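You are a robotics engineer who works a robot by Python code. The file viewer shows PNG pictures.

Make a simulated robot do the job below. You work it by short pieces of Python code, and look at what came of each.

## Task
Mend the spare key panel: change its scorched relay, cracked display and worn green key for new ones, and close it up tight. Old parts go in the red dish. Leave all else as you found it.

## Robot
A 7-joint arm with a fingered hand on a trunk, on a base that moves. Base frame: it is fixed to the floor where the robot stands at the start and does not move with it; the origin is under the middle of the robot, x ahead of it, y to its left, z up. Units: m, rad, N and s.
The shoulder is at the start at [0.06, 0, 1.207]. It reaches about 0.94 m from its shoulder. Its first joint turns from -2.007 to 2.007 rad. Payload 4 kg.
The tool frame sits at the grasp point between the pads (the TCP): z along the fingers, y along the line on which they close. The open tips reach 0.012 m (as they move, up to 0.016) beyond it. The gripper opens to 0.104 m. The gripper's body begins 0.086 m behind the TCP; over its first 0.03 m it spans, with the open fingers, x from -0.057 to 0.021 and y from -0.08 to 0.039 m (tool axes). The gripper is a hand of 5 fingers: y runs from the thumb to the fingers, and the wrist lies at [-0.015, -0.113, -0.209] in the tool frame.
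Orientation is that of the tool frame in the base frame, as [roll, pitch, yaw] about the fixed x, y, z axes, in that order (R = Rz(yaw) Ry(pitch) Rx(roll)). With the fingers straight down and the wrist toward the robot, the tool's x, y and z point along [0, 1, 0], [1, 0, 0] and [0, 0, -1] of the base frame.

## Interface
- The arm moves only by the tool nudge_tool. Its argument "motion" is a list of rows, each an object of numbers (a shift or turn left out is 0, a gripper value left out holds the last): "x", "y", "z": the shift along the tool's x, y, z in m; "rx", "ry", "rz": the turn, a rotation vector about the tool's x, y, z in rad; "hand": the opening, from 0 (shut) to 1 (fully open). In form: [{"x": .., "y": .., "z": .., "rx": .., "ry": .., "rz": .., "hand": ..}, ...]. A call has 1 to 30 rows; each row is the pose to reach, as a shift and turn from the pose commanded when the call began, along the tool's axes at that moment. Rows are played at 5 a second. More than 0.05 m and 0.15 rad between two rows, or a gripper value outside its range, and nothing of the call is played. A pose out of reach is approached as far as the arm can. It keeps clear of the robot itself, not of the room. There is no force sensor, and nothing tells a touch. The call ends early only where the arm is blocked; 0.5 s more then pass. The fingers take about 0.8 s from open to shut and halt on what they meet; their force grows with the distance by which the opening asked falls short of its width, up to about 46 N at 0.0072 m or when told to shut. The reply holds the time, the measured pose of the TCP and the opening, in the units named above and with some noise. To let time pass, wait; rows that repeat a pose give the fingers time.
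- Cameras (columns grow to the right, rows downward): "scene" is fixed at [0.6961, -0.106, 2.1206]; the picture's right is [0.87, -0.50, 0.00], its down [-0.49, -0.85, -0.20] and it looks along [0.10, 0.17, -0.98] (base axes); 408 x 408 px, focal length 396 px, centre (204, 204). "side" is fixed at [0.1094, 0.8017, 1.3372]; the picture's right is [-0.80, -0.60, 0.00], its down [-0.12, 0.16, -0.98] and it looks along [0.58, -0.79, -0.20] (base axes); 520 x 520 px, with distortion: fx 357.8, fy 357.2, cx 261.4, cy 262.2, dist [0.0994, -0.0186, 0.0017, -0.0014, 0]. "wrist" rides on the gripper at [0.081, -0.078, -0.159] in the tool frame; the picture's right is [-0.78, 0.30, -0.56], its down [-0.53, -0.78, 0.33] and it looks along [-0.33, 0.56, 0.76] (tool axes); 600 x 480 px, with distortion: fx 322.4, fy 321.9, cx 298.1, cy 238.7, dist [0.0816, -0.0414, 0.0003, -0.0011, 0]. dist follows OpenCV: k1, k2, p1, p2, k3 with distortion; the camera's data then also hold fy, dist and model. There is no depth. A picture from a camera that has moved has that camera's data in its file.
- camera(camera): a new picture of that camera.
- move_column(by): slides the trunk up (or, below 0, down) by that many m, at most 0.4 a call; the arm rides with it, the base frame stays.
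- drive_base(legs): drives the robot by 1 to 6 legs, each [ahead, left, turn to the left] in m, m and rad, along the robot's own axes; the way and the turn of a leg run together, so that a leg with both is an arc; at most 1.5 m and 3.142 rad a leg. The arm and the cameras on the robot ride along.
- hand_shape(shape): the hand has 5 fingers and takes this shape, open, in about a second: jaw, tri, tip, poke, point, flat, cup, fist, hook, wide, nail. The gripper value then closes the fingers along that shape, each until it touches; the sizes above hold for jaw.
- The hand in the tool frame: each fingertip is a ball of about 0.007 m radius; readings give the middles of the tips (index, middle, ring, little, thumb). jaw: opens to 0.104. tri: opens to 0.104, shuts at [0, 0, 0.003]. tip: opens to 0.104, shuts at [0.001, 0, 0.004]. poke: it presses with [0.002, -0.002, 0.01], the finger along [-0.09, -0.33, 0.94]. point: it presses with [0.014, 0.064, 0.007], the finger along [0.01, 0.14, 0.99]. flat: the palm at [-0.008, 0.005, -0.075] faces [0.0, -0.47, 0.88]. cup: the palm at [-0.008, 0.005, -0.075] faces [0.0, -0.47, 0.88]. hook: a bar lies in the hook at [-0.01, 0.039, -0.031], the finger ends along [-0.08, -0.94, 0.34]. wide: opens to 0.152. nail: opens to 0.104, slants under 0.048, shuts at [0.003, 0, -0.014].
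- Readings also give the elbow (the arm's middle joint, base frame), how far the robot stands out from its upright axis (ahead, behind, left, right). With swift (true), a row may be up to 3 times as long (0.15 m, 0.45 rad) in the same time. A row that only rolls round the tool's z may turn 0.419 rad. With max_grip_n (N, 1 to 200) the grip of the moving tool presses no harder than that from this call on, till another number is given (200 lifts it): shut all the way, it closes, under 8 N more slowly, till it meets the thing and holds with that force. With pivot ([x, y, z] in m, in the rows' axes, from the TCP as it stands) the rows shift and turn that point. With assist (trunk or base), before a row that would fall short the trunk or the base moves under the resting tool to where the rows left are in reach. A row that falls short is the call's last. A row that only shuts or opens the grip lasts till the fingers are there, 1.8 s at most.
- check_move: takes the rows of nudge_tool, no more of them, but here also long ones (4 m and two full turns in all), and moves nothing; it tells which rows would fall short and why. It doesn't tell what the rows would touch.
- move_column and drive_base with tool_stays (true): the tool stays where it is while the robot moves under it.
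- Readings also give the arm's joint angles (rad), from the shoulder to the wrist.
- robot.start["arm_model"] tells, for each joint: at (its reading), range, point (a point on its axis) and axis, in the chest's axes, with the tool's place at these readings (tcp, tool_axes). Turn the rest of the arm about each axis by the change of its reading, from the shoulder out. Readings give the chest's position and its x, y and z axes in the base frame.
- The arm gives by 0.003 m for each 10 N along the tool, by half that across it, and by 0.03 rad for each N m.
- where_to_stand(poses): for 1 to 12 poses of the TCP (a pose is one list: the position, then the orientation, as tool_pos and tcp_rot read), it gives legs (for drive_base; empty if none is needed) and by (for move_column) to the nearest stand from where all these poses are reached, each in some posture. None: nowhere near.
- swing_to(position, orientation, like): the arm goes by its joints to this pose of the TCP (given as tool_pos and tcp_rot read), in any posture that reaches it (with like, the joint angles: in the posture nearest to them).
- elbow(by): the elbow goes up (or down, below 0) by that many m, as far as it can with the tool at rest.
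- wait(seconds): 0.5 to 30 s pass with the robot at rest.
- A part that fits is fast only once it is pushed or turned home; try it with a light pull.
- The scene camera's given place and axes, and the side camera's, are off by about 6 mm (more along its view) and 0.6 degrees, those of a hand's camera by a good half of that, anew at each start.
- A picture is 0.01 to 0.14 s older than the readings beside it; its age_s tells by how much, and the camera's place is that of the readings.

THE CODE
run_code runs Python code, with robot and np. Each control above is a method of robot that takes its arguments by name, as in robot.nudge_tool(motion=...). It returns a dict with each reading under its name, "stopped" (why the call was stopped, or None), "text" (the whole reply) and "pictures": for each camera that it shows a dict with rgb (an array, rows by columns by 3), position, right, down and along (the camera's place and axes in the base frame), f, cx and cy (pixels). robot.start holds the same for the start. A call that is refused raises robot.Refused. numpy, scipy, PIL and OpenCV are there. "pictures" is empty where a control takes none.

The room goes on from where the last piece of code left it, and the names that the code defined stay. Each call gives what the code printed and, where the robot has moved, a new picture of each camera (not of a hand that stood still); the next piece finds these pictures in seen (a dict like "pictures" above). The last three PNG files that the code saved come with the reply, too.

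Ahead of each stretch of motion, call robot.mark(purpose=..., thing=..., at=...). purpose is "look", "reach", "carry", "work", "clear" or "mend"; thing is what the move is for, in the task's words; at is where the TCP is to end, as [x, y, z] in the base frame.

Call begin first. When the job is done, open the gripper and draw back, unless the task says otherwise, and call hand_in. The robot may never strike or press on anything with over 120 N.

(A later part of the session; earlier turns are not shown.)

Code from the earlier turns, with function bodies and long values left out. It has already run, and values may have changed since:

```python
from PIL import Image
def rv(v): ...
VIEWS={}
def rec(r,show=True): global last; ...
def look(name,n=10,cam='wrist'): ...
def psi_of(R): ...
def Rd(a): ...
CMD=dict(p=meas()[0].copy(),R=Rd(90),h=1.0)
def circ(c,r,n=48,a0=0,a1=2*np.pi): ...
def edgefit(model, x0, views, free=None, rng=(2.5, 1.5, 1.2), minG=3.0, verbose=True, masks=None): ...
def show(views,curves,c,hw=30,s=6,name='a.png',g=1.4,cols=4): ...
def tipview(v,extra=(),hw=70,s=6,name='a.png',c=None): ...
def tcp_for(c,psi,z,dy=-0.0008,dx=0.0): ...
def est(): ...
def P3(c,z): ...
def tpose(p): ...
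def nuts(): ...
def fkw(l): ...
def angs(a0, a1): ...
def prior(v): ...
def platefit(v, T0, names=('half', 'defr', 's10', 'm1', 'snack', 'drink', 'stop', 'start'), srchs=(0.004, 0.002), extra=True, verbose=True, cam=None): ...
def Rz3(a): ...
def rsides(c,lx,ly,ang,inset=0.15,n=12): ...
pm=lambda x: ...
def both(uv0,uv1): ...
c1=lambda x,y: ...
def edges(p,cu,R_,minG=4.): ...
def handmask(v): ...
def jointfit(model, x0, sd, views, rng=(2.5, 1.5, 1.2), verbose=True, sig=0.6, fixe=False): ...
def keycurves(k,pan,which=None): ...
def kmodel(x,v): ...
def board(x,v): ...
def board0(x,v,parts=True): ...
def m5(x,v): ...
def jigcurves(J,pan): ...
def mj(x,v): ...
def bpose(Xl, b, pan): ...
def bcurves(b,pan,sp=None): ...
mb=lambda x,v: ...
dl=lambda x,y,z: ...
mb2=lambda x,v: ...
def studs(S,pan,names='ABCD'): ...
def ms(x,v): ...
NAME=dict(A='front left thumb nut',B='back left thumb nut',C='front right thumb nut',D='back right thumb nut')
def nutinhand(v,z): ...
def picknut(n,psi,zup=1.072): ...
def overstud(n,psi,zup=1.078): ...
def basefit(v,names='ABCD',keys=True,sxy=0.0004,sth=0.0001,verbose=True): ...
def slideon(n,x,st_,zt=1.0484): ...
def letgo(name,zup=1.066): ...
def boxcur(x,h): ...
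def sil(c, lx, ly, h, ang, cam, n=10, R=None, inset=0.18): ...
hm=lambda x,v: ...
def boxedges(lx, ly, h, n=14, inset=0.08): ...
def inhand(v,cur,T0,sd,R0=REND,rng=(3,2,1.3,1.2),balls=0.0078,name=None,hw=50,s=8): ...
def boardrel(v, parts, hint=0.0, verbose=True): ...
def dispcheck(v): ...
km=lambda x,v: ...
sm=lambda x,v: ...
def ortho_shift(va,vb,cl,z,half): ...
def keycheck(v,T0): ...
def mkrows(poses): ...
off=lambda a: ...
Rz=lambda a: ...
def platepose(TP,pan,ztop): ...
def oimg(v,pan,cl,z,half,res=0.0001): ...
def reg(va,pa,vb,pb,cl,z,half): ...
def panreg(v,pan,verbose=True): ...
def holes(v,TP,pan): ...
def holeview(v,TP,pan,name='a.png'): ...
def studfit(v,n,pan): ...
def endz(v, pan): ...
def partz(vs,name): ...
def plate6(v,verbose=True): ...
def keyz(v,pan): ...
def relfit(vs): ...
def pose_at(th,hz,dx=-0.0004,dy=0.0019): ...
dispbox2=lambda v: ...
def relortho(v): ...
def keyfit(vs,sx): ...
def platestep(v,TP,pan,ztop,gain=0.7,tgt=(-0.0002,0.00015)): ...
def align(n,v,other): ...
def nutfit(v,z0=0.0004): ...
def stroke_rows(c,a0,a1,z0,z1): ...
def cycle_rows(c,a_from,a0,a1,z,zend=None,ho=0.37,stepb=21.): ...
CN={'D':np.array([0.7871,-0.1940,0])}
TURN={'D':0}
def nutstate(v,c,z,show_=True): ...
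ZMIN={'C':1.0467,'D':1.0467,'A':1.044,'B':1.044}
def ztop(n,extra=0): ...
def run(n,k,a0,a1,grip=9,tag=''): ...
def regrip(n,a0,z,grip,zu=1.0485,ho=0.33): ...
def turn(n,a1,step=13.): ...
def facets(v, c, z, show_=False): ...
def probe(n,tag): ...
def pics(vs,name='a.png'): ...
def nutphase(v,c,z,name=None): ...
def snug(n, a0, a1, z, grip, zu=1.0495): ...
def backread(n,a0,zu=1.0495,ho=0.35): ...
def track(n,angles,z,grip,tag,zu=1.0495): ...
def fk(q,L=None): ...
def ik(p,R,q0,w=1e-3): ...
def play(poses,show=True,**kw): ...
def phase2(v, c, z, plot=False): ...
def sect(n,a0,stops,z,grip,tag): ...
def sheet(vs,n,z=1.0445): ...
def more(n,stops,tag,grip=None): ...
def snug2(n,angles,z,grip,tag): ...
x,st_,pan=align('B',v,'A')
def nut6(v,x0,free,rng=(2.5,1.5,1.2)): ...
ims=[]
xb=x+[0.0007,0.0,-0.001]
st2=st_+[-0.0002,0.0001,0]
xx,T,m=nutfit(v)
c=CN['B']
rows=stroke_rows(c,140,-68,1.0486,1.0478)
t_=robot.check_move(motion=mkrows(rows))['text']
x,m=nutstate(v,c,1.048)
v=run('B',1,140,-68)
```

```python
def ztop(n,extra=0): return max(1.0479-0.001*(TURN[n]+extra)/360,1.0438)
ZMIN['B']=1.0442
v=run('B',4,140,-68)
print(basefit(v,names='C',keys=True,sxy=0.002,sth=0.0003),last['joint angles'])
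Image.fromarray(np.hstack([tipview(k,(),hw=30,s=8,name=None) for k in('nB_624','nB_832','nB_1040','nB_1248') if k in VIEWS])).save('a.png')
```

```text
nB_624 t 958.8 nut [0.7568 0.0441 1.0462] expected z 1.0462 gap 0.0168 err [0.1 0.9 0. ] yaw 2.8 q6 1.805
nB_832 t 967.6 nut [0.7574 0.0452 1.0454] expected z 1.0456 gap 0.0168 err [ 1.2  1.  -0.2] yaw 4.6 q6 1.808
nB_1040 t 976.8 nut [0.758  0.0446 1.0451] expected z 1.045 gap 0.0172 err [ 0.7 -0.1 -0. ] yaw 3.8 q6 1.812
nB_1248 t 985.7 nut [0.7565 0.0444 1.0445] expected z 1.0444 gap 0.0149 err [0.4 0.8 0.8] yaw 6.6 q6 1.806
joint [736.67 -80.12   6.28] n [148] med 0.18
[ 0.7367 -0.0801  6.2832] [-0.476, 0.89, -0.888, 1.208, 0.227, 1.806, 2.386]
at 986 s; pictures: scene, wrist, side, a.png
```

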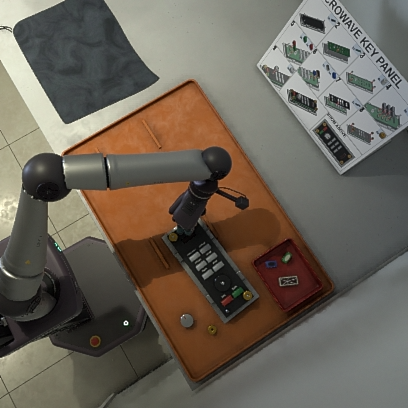

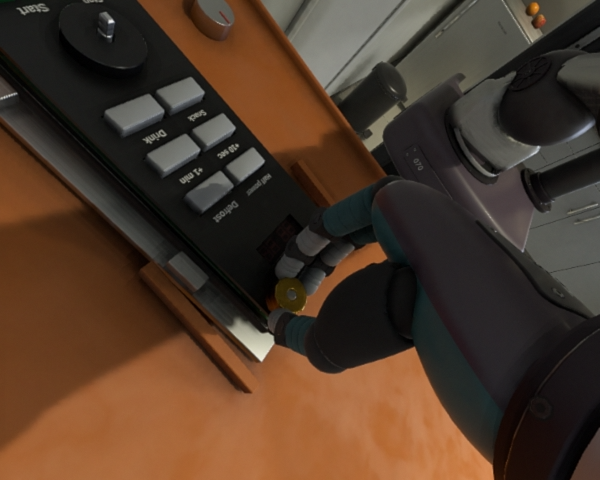

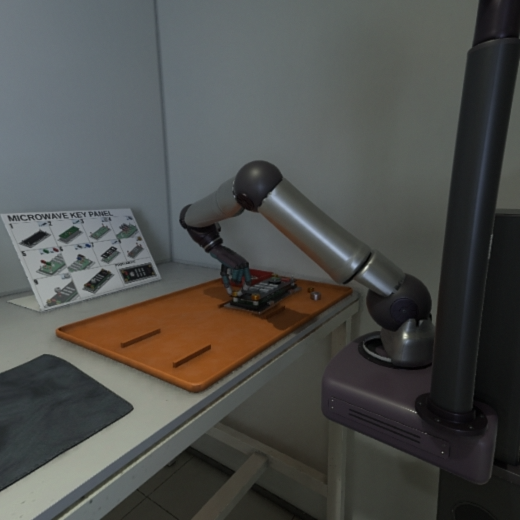

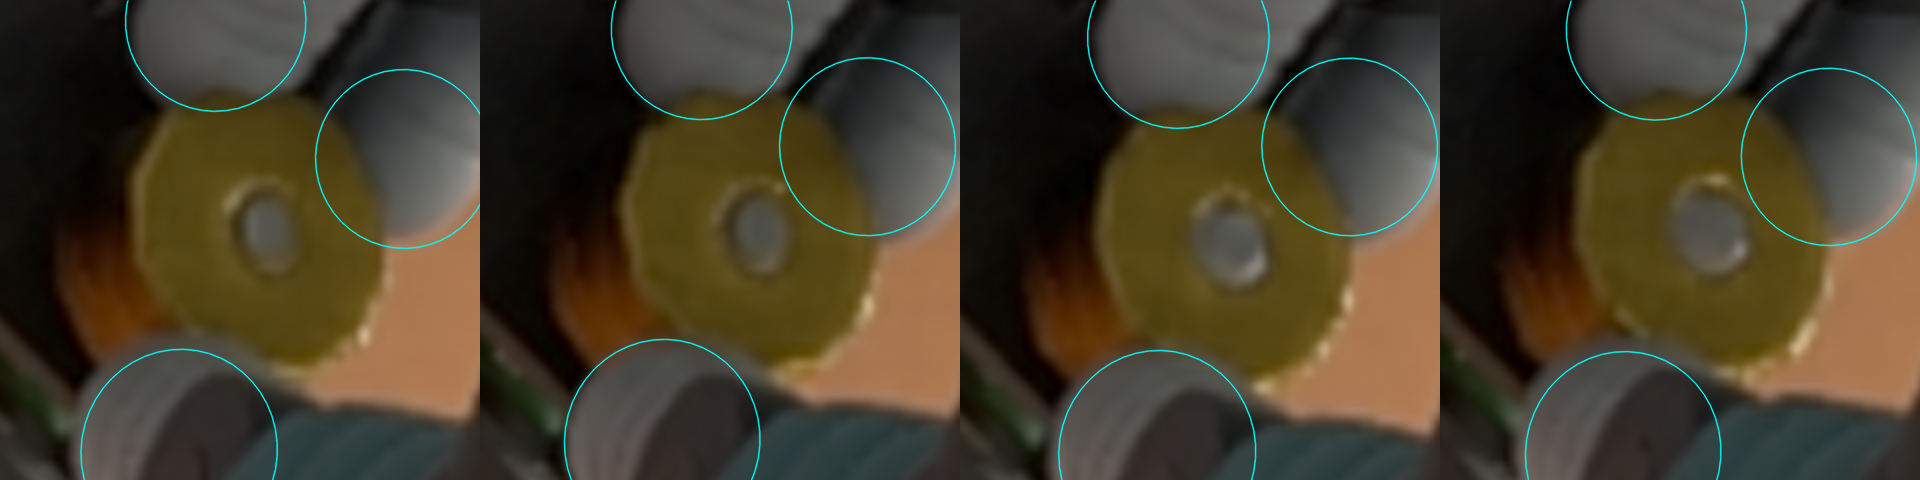

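```python
CN['B']=np.array([0.7566,0.0448,0.])
vs=sect('B',140,(130,85,40,25),1.0442,9,'a')
```

```text
130 1258 nut [0.7571 0.0442 1.0441] gap 0.0146 [ 0.4 -1.3 -0. ] 3.0
85 1303 nut [0.7564 0.0433 1.0433] gap 0.0108 [-0.2 -1.3  1. ] 1.7
40 1348 nut [0.7569 0.0444 1.0438] gap 0.0107 [-0.5 -0.9  0.5] -1.1
25 1363 nut [0.7578 0.0442 1.044 ] gap 0.0122 [ 0.1 -1.  -0.1] -1.1
at 995 s; pictures: scene, wrist, side, a.png
```

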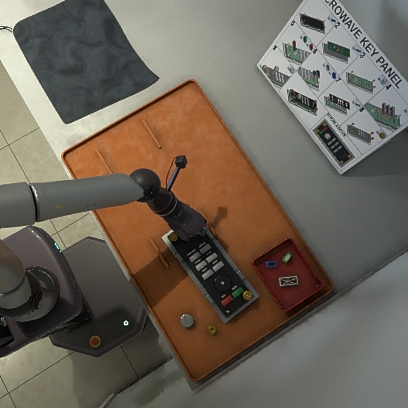

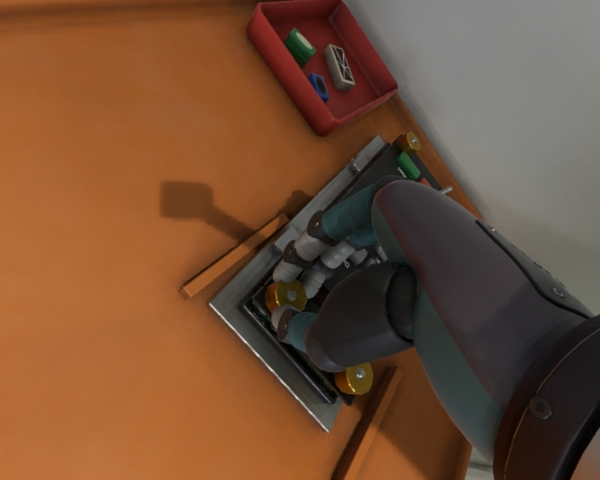

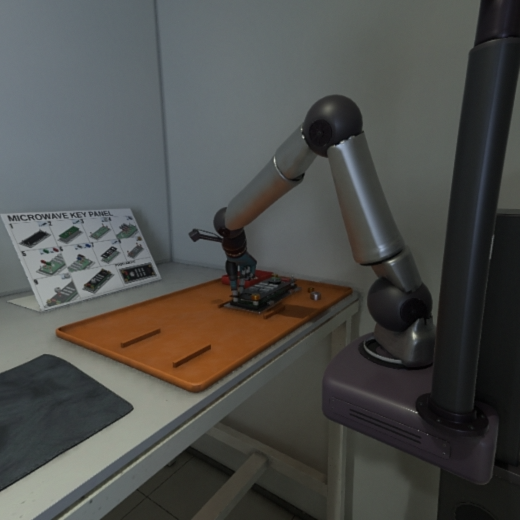

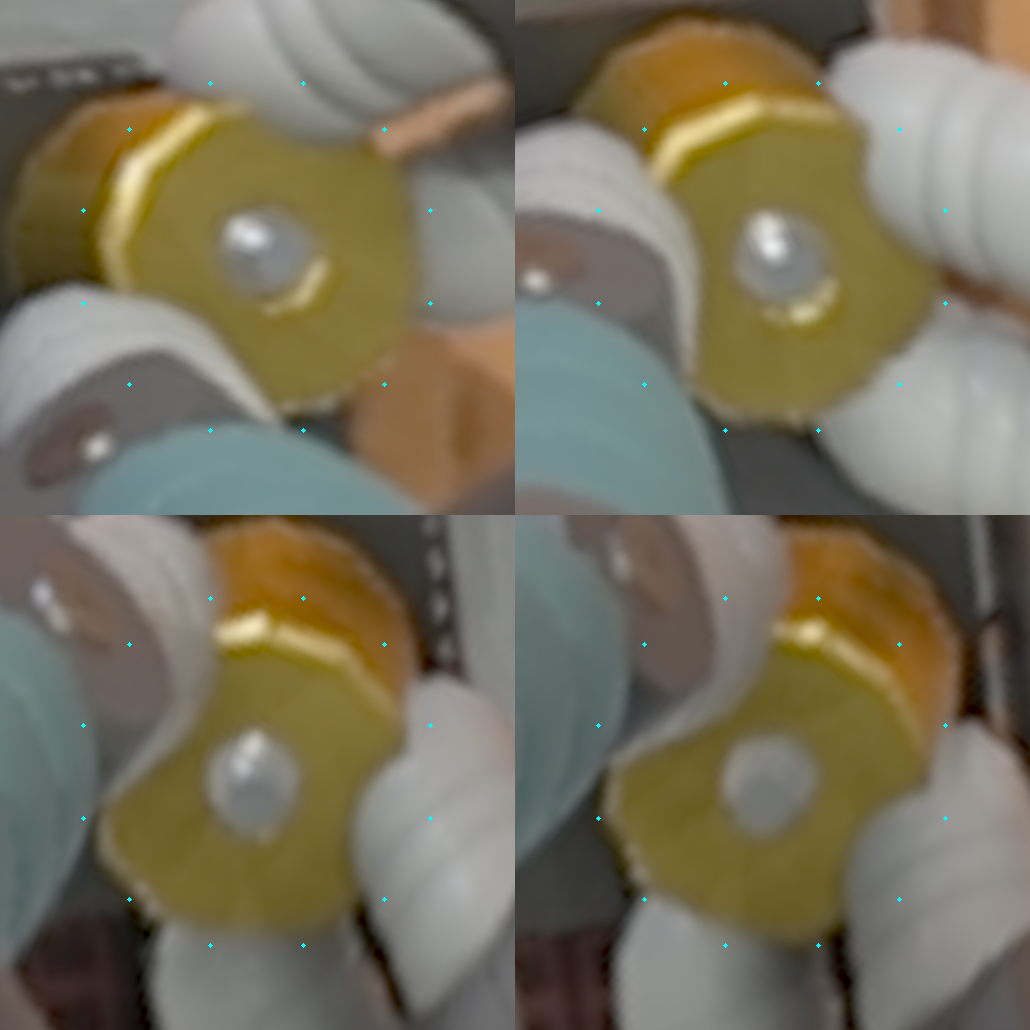

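```python
vs=more('B',(-20,-35,-50,-65),'b');sheet(vs,'B')
```

```text
-20 1408.0 nut [0.7569 0.0435 1.0435] gap 0.0116 [-0.5 -0.1  0.3] 7.5 [  8.5  10.2   3.   -9.3  11.2   3.8   0.6 -14.3   2.6]
-35 1423.0 nut [0.7576 0.0452 1.0442] gap 0.0116 [ 0.2  1.1 -0.5] -0.0 [  8.5  10.2   3.   -9.3  11.2   3.8   1.  -14.4   3.3]
-50 1438.0 nut [0.7575 0.0444 1.0445] gap 0.0128 [ 0.2 -0.  -0.4] 4.0 [  8.5  10.2   3.   -9.3  11.2   3.8   0.1 -14.7   1.5]
-65 1453.0 nut [0.7577 0.0434 1.0445] gap 0.0129 [ 0.6 -0.2 -0.5] 1.7 [  8.5  10.2   3.   -8.6  13.3   3.3   0.1 -14.7   1.5]
at 1000 s; pictures: scene, wrist, side, a.png
```

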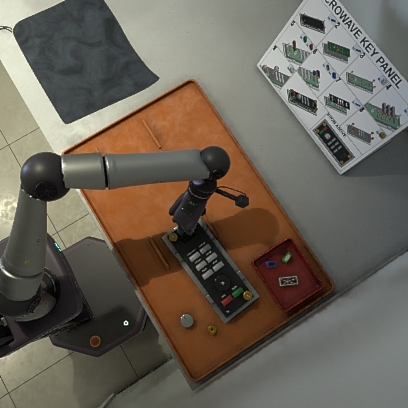

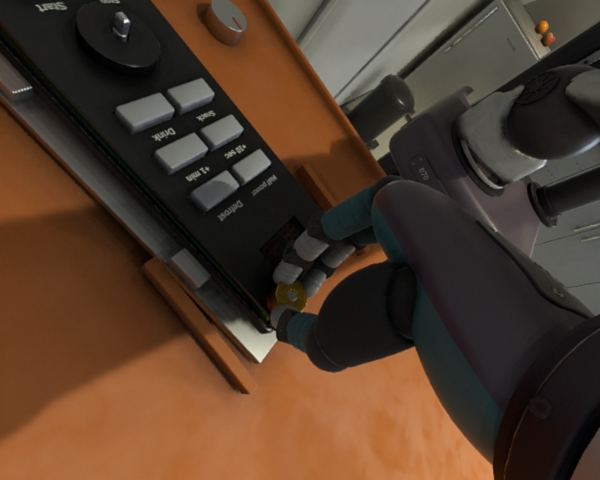

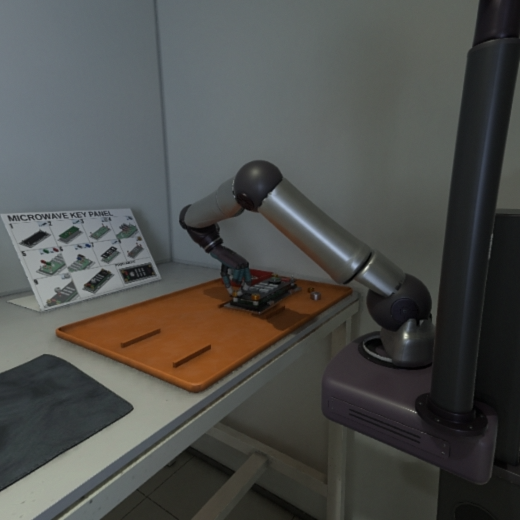

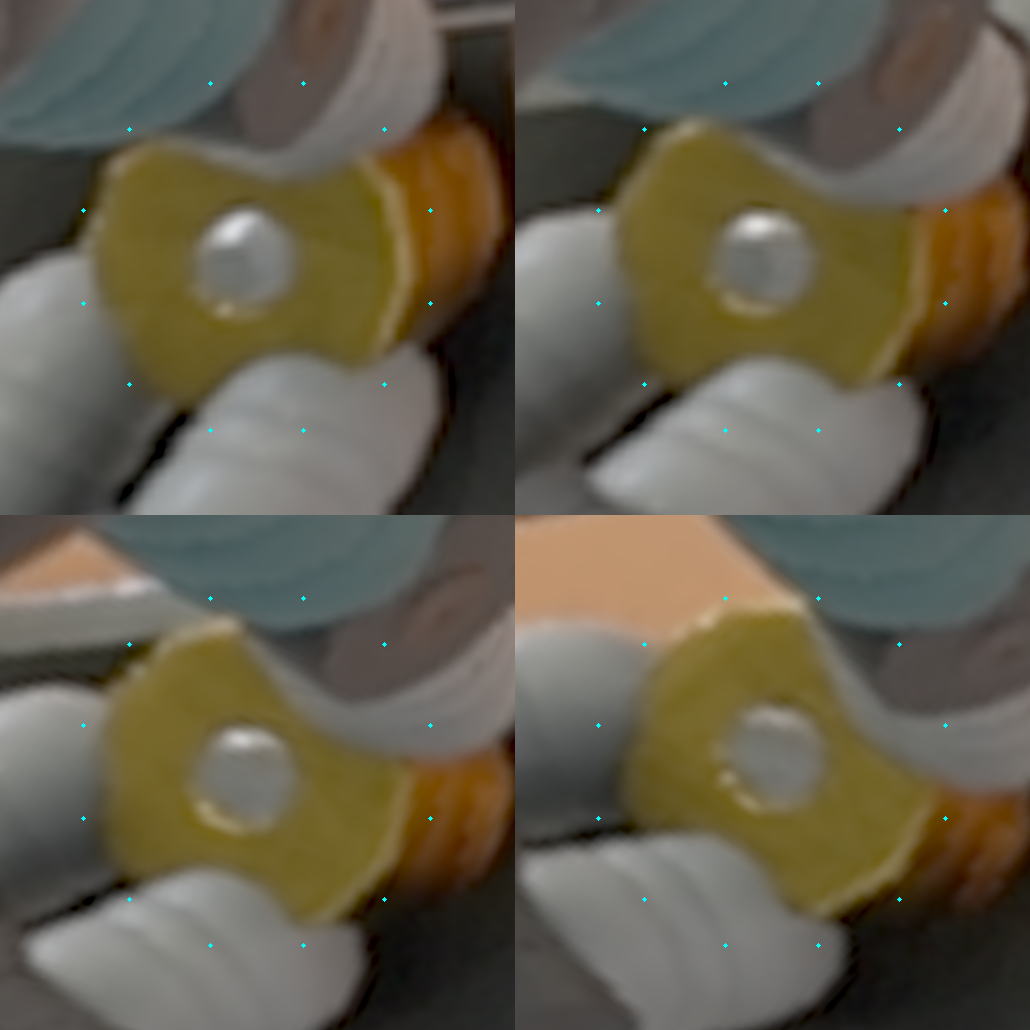

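```python
vs=sect('B',140,(130,115,100,85),1.0438,13,'c')
```

```text
130 1463.0 nut [0.7567 0.0436 1.0433] gap 0.015 [ 0.  -0.2  0.7] 2.9
115 1478.0 nut [0.7567 0.044  1.0434] gap 0.0137 [ 0.2 -0.1  0.4] -1.6
100 1493.0 nut [0.7569 0.044  1.0431] gap 0.0082 [ 0.9 -0.3  1. ] -1.2
85 1508.0 nut [0.7557 0.0446 1.0428] gap 0.0042 [-0.8 -2.   1.2] -3.2
at 1010 s; pictures: scene, wrist, side, a.png
```

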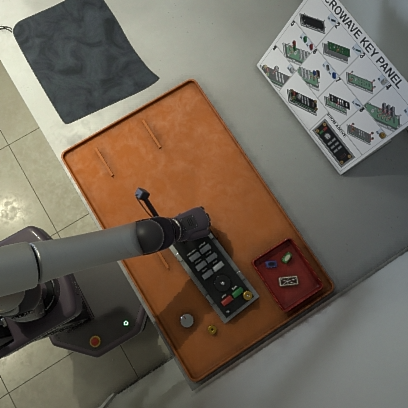

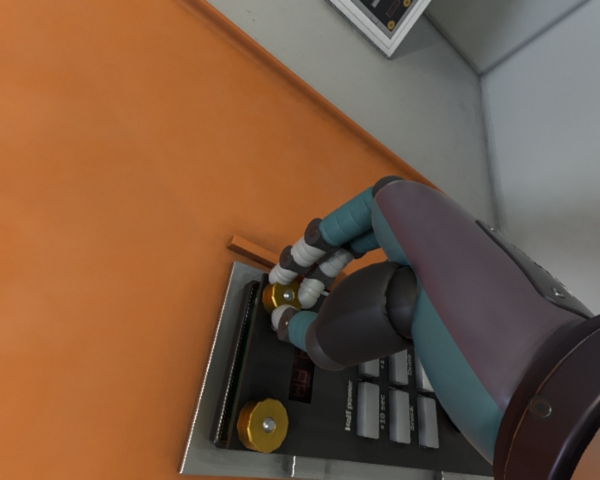

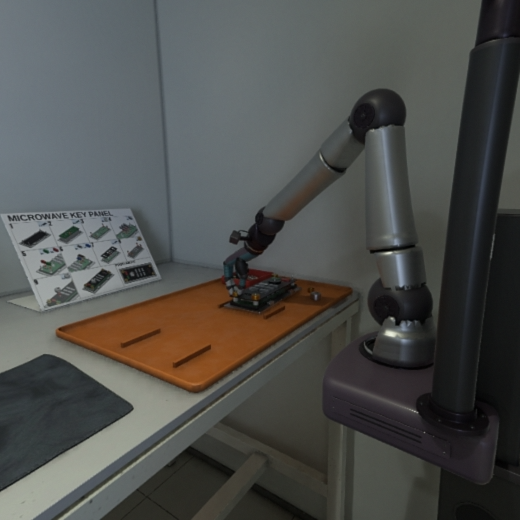

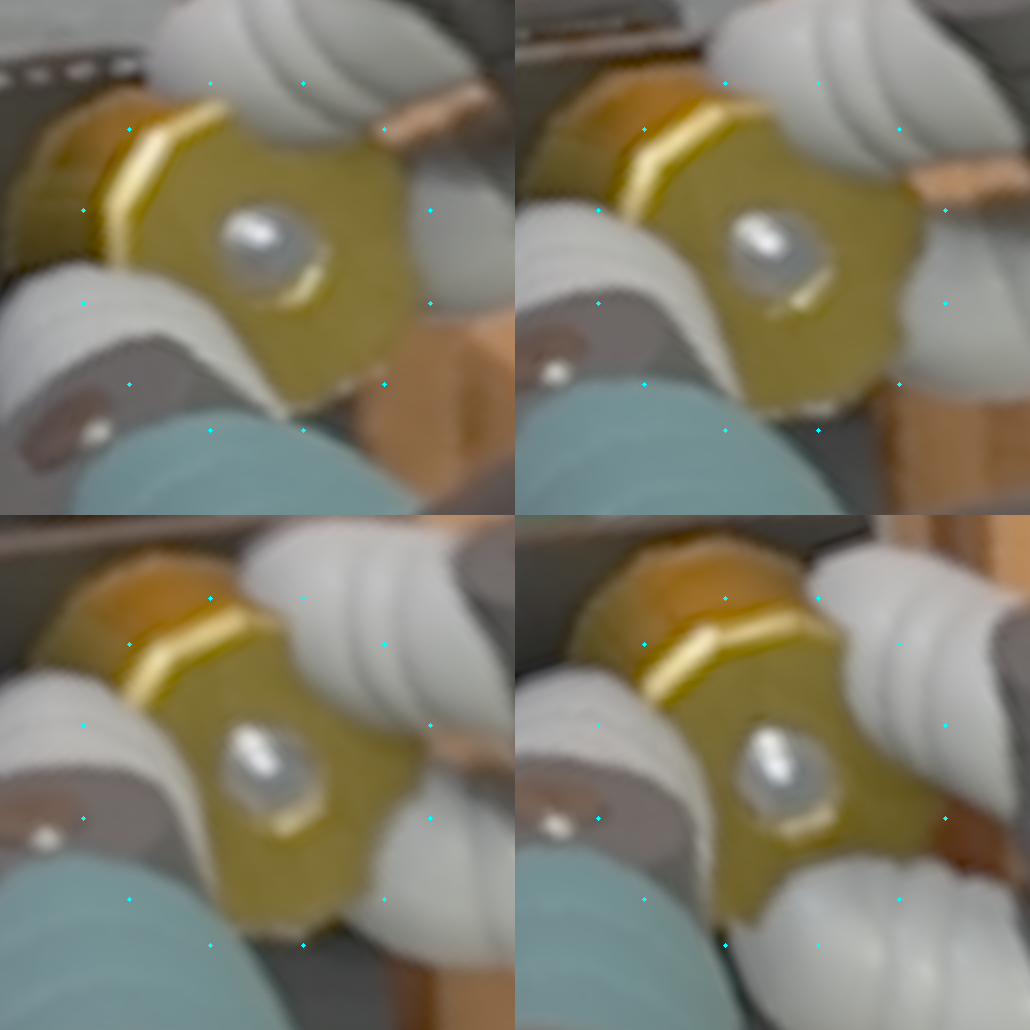

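```python
vs=snug2('B',(70,55,40),1.0438,9,'d')
```

```text
gap 0.0056 [ 1.  -1.2  1.9]
70 1523.0 nut [0.757  0.0435 1.0424] gap 0.0042 [-2.3 -5.1  1.6] -2.4 [ 10.6  11.2   5.9 -10.8   1.5   0.9  -2.9 -12.5   1.7]
55 1538.0 nut [0.7574 0.0448 1.0427] gap 0.0038 [-1.7 -4.9  2.2] -2.2 [ 11.9   9.9   6.8 -10.8   1.5   0.9  -4.9  -7.4   0.3]
40 1553.0 nut [0.7577 0.0437 1.0424] gap 0.0038 [-2.8 -4.6  3.1] -1.7 [ 11.7   9.4   6.1 -10.8   1.5   0.9  -5.1  -7.3  -0.2]
at 1017 s; pictures: scene, wrist, side, a.png
```

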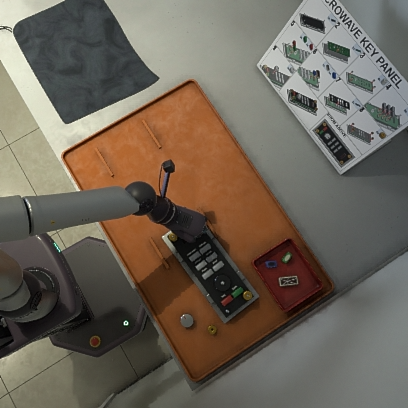

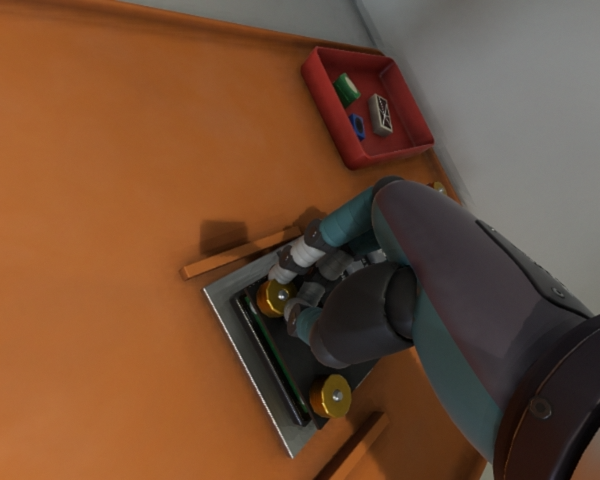

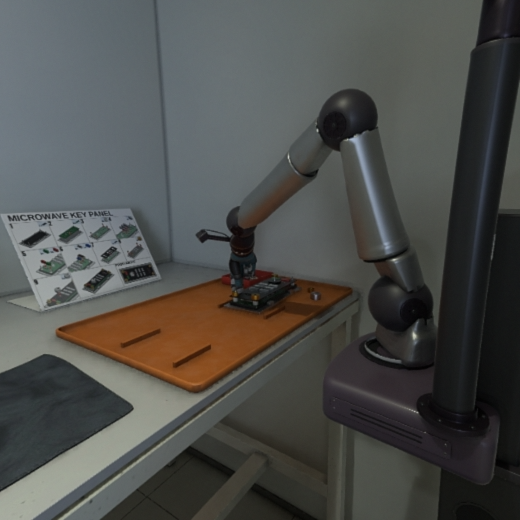

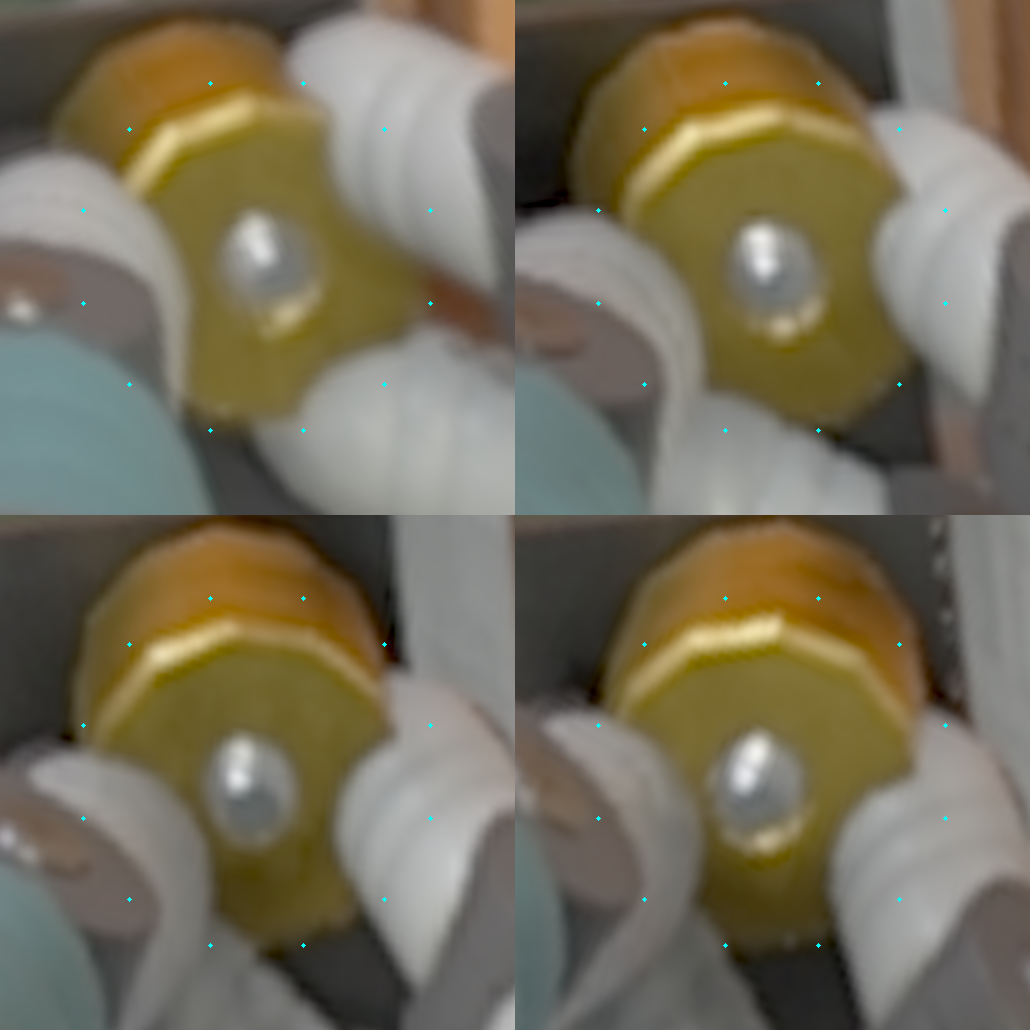

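```python
c=CN['B'];a1=round(psi_of(CMD['R']),2);p0=CMD['p'].copy()
rows=[(p0,Rd(a1),0.4),(P3(c,1.047),Rd(a1),0.4)]+[(P3(c,1.047),Rd(a1+(110-a1)*i/4),0.4) for i in range(1,5)]
play(rows,max_grip_n=9);print(np.array(last['fingertips'])[[0,1,4]]*1e3)
v='oB';look(v,10);prior(v);x,m=nutstate(v,c,1.0435);print(x)
pan=basefit(v,names='A',keys=True,sxy=0.002,sth=0.0003)
xa,ma=nutstate(v,CN['A'],1.0435);print(xa)
Image.fromarray(np.hstack([tipview(v,m(x),hw=50,s=8,name=None),show([v],ma(xa),[xa],hw=50,s=8,name=None)])).save('a.png')
```

```text
t 1020.1 cmd [0.7566 0.0448 1.047 ] 110.0 | err mm [ 0.7 -1.4 -0. ] mrad [-1.2 -2.9 -0.9] | read-meas [ 0.7  0.9 -0.1] gap 0.0423 q [0.497, 0.262, 0.236, 1.92, 0.649, 0.518, -1.133] stop None
[[  9.5  28.8   4.3]
 [ -8.7  28.9   4. ]
 [ -0.3 -28.7   3.5]]
[0.7578 0.0436 1.0432]
joint [738.7  -79.65   6.61] n [132] med 0.16
[0.6922 0.0368 1.0438]
at 1020 s; pictures: scene, wrist, side, a.png
```

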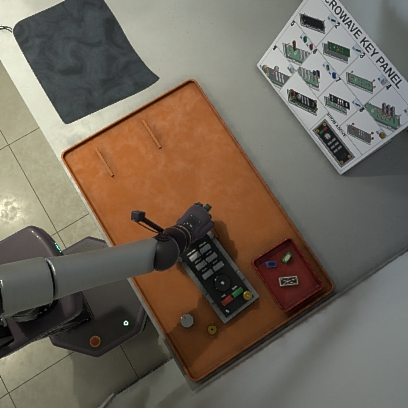

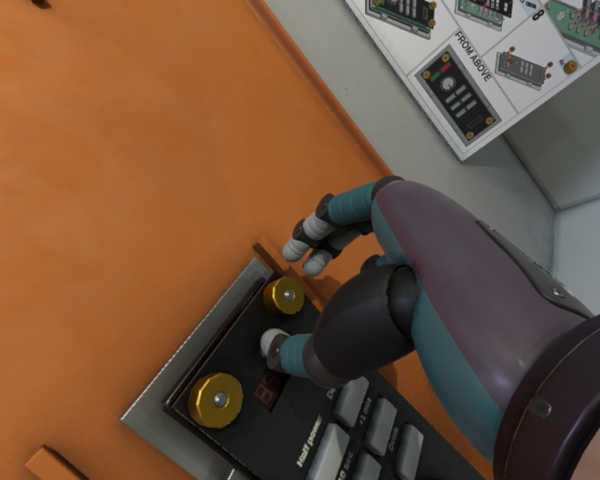

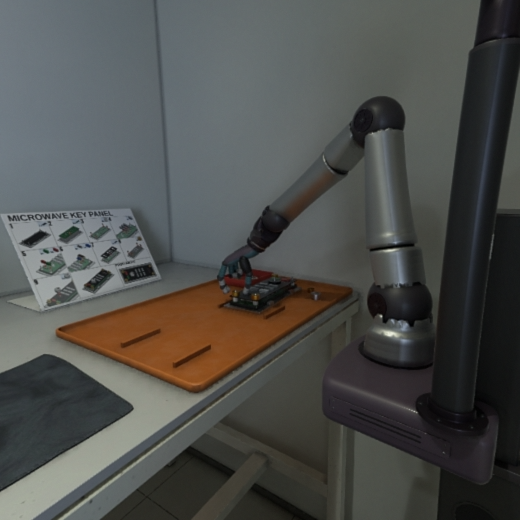

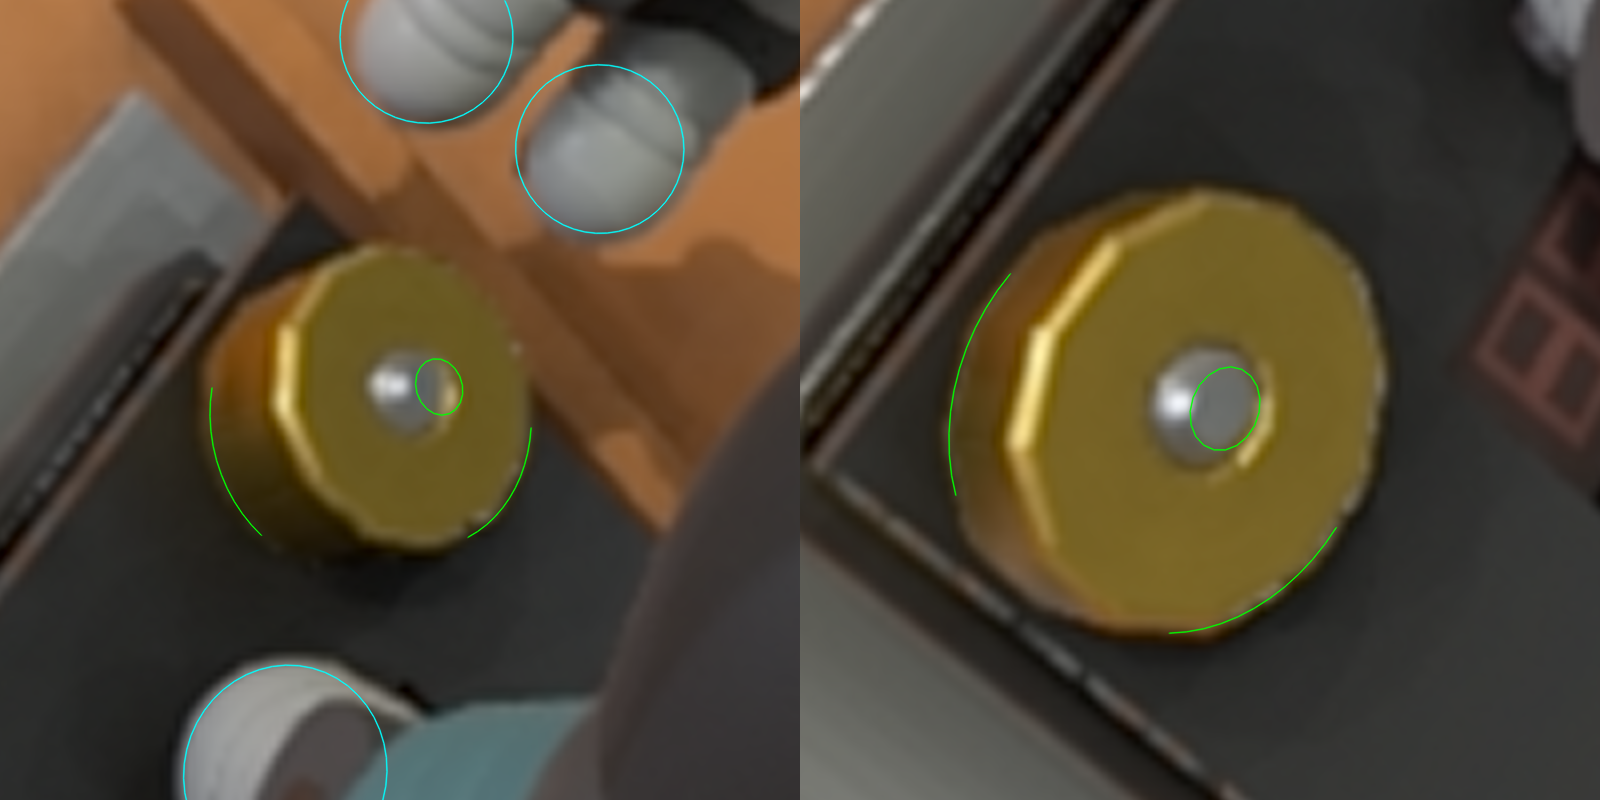

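```python
CN['B']=np.array([0.7570,0.0448,0.]);c=CN['B'];pc=tcp_for(c,110,1.0436,dy=-0.001)
play([(pc,Rd(110),0.32),(pc,Rd(110),0.0)],max_grip_n=9)
v='gBe';look(v,10);prior(v)
vs=[v]+more('B',(95,80,65),'e');sheet(vs,'B')
```

```text
t 1022.2 cmd [0.7579 0.0451 1.0436] 110.0 | err mm [-0.9 -2.1  1.5] mrad [-0.6 -1.5 -1.6] | read-meas [-0.6  1.9 -0.5] gap 0.0097 q [0.497, 0.269, 0.237, 1.92, 0.653, 0.51, -1.138] stop None
95 1568.0 nut [0.756  0.0442 1.0432] gap 0.0047 [-1.1 -1.6  1.5] 0.4 [ 10.6   9.2   4.   -9.   10.3   3.   -3.4 -12.3   2.9]
80 1583.0 nut [0.7566 0.0444 1.0429] gap 0.004 [-0.7 -3.2  1.8] 1.4 [ 10.6   9.2   4.   -8.7   9.    2.7  -6.5 -11.2   3.2]
65 1598.0 nut [0.7577 0.0451 1.0427] gap 0.0029 [-1.4 -4.9  1.6] -5.9 [10.  10.1  4.9 -8.8  4.9  1.6 -7.3 -8.   2.1]
at 1026 s; pictures: scene, wrist, side, a.png
```

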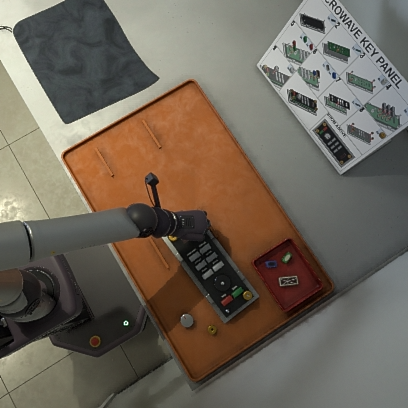

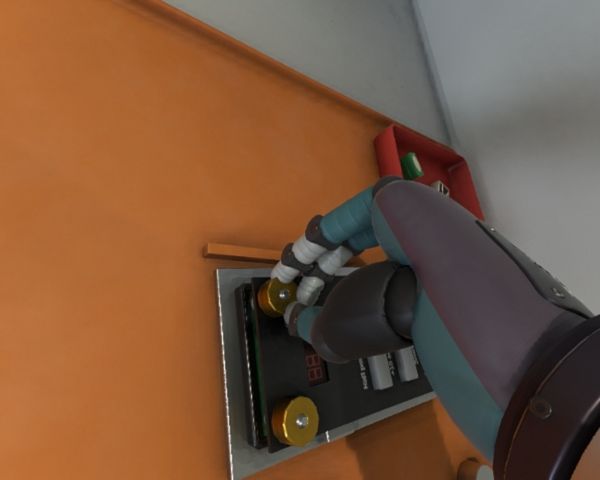

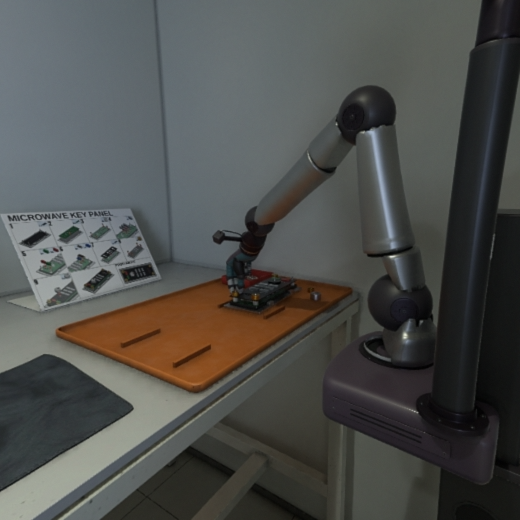

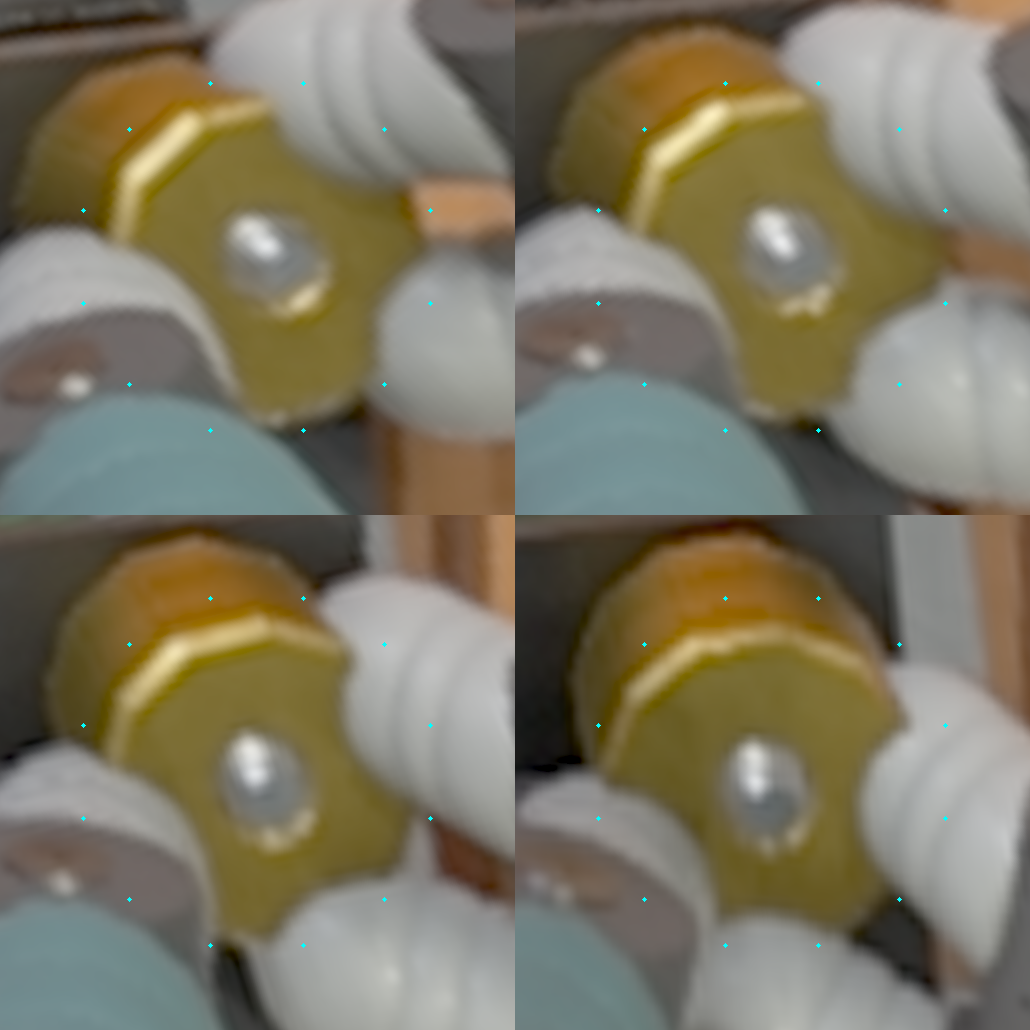

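```python
def snug3(n,a0,stops,z,grip,tag):
    c=CN[n];a1=round(psi_of(CMD['R']),2);p0=CMD['p'].copy();k=int(np.ceil(abs(a0-a1)/20));pc=tcp_for(c,a0,z,dy=-0.001)
    rows=[(p0,Rd(a1),0.37),(P3(c,1.046),Rd(a1),0.37)]+[(P3(c,1.046),Rd(a1+(a0-a1)*i/k),0.37) for i in range(1,k+1)]
    play(rows+[(pc,Rd(a0),0.29),(pc,Rd(a0),0.0)],show=False,max_grip_n=grip)
    v='g%s%s'%(n,tag);look(v,10);prior(v);print('gap',last['finger_gap'],np.round((est()-CMD['p'])*1e3,1),np.array(last['fingertips'])[[0,1,4]].ravel()*1e3)
    vs=[v]
    for i,a in enumerate(stops):
        if last['finger_gap']<0.009:print('riding up');break
        vs+=more(n,(a,),tag+str(i))
    sheet(vs,n);return vs
CN['B']=np.array([0.7568,0.0452,0.])
vs=snug3('B',65,(55,45,33),1.0424,12,'f')
```

```text
gap 0.0178 [ 0.2 -0.5  1. ] [  7.8  11.7   3.1  -9.1  12.1   3.2  -0.5 -14.8   1. ]
55 1608.0 nut [0.7575 0.0438 1.043 ] gap 0.0131 [-0.7 -1.1  1.5] 1.8 [  9.7  10.    2.8  -9.2  10.2   3.   -1.7 -11.8   2.5]
45 1618.0 nut [0.758  0.0444 1.0431] gap 0.0107 [-0.3 -3.   2. ] 1.2 [  9.7  10.    2.8  -8.8   7.4   2.8  -4.2 -12.9   2.3]
33 1630.0 nut [0.7578 0.0452 1.0431] gap 0.0063 [-3.  -3.8  2.3] -5.9 [ 9.2  9.9  4.8 -9.1  3.7  0.3 -7.  -7.1  0.2]
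at 1032 s; pictures: scene, wrist, side, a.png
```

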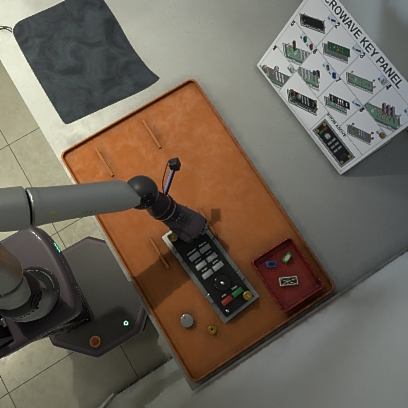

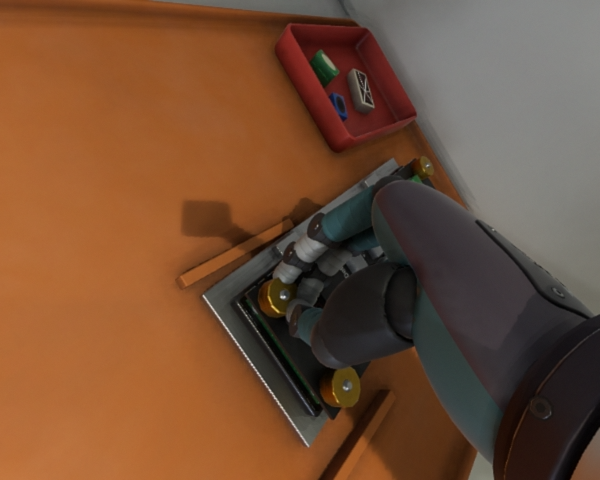

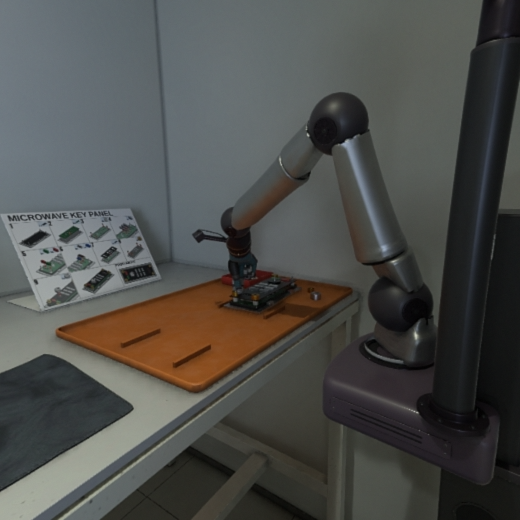

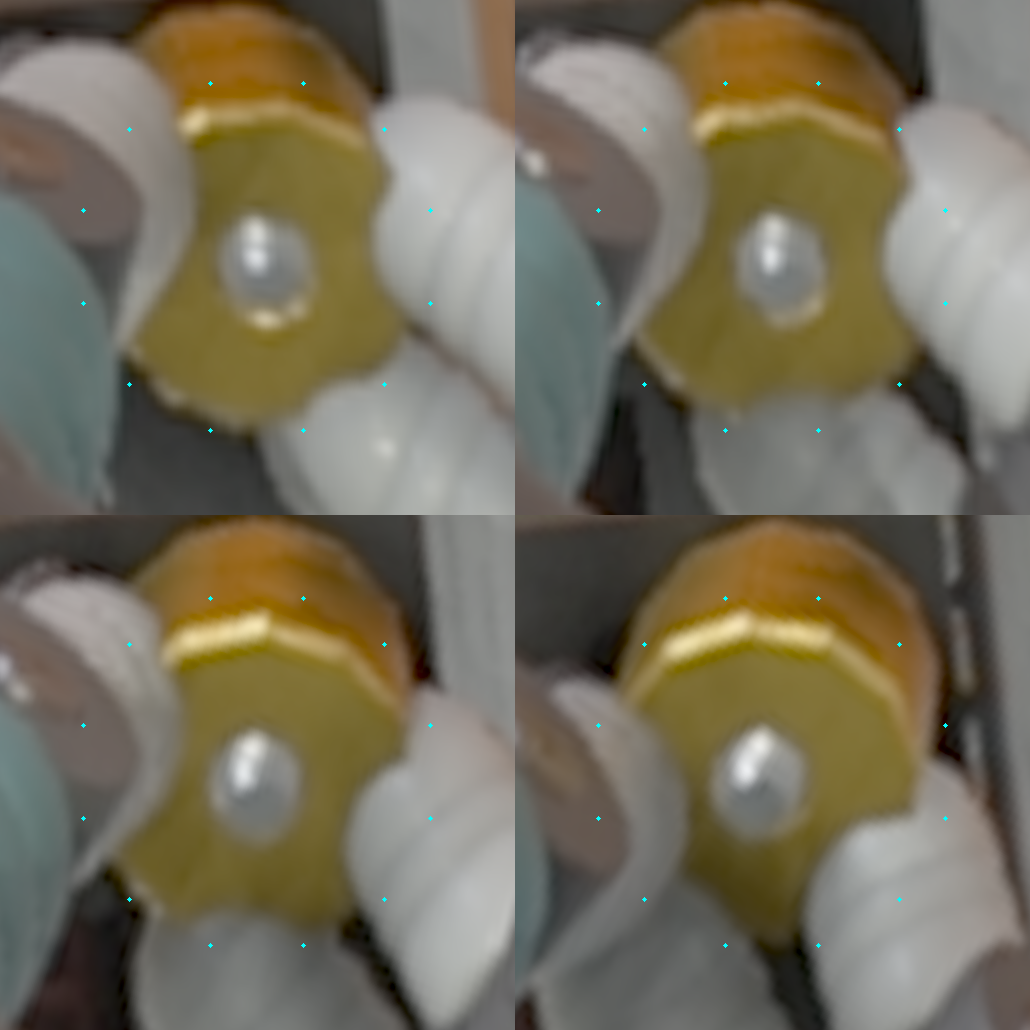

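```python
DX={'v':-0.0017}
def stroke_rows(c,a0,a1,z0,z1):
    A=angs(a0,a1);return [(tcp_for(c,a,z0+(z1-z0)*(a-a0)/(a1-a0),dy=-0.001,dx=DX['v']),Rd(a),0.0) for a in A]
def snug3(n,a0,stops,z,grip,tag):
    c=CN[n];a1=round(psi_of(CMD['R']),2);p0=CMD['p'].copy();k=int(np.ceil(abs(a0-a1)/20));pc=tcp_for(c,a0,z,dy=-0.001,dx=DX['v'])
    rows=[(p0,Rd(a1),0.37),(P3(c,1.046),Rd(a1),0.37)]+[(P3(c,1.046),Rd(a1+(a0-a1)*i/k),0.37) for i in range(1,k+1)]
    play(rows+[(pc,Rd(a0),0.29),(pc,Rd(a0),0.0)],show=False,max_grip_n=grip)
    v='g%s%s'%(n,tag);look(v,10);prior(v);print('gap',last['finger_gap'],np.round((est()-CMD['p'])*1e3,1),np.array(last['fingertips'])[[0,1,4]].ravel()*1e3)
    vs=[v]
    for i,a in enumerate(stops):
        if last['finger_gap']<0.0105:print('riding up');break
        vs+=more(n,(a,),tag+str(i))
    sheet(vs,n);return vs
CN['B']=np.array([0.7574,0.0450,0.])
vs=snug3('B',55,(45,36,27),1.0432,12,'g')
```

```text
gap 0.0049 [ 0.3 -0.2  1.8] [ 10.2   6.9   4.3  -8.9  10.2   5.4   0.6 -14.7   3.4]
riding up
at 1036 s; pictures: scene, wrist, side, a.png
```

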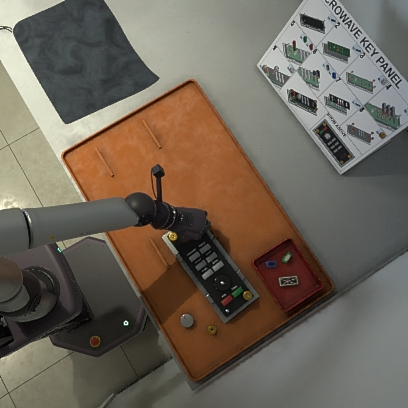

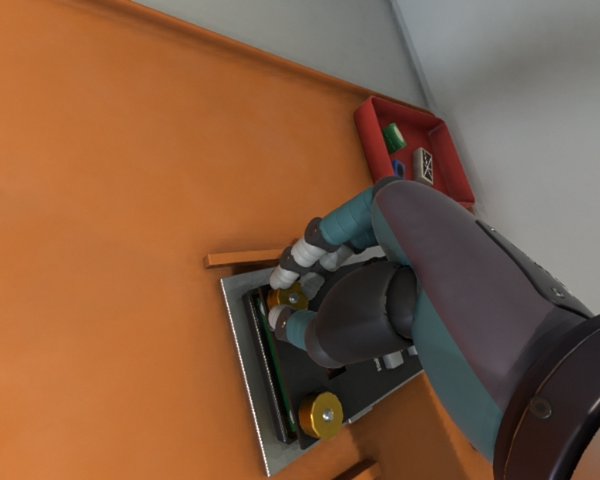

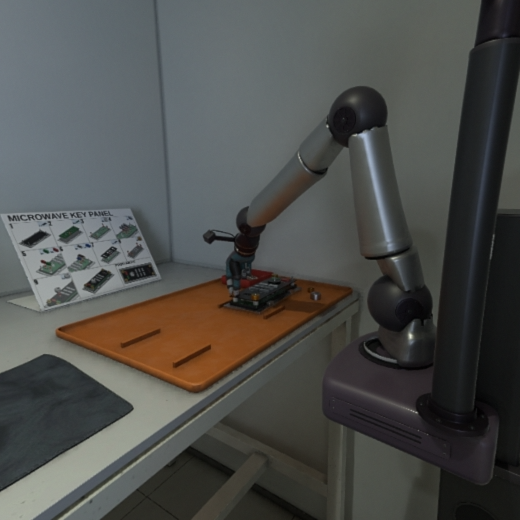

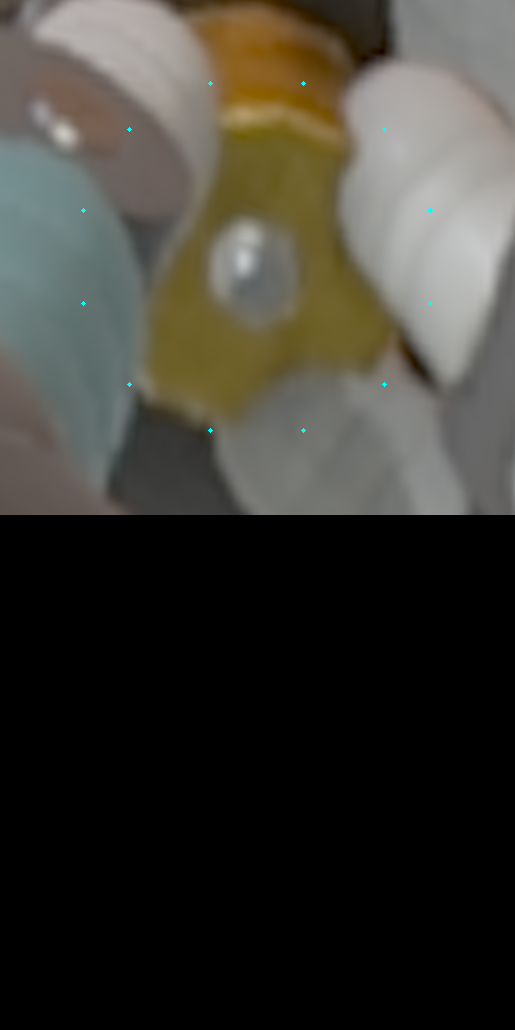

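```python
vs=['gBg']+more('B',(46,),'h')
if np.linalg.norm((est()-CMD['p'])[:2])<0.003:vs+=more('B',(37,),'i')
sheet(vs,'B')
```

```text
46 1639.0 nut [0.7573 0.0454 1.0434] gap 0.0043 [0.1 0.5 1.5] 4.2 [  9.    6.    4.2  -8.9  10.2   5.4  -2.8 -14.1   3.3]
37 1648.0 nut [0.7572 0.0459 1.0434] gap 0.0036 [-0.4  0.7  1.3] -1.4 [ 10.    4.8   4.3  -8.9  10.2   5.4  -2.6 -13.6   3.2]
at 1039 s; pictures: scene, wrist, side, a.png
```

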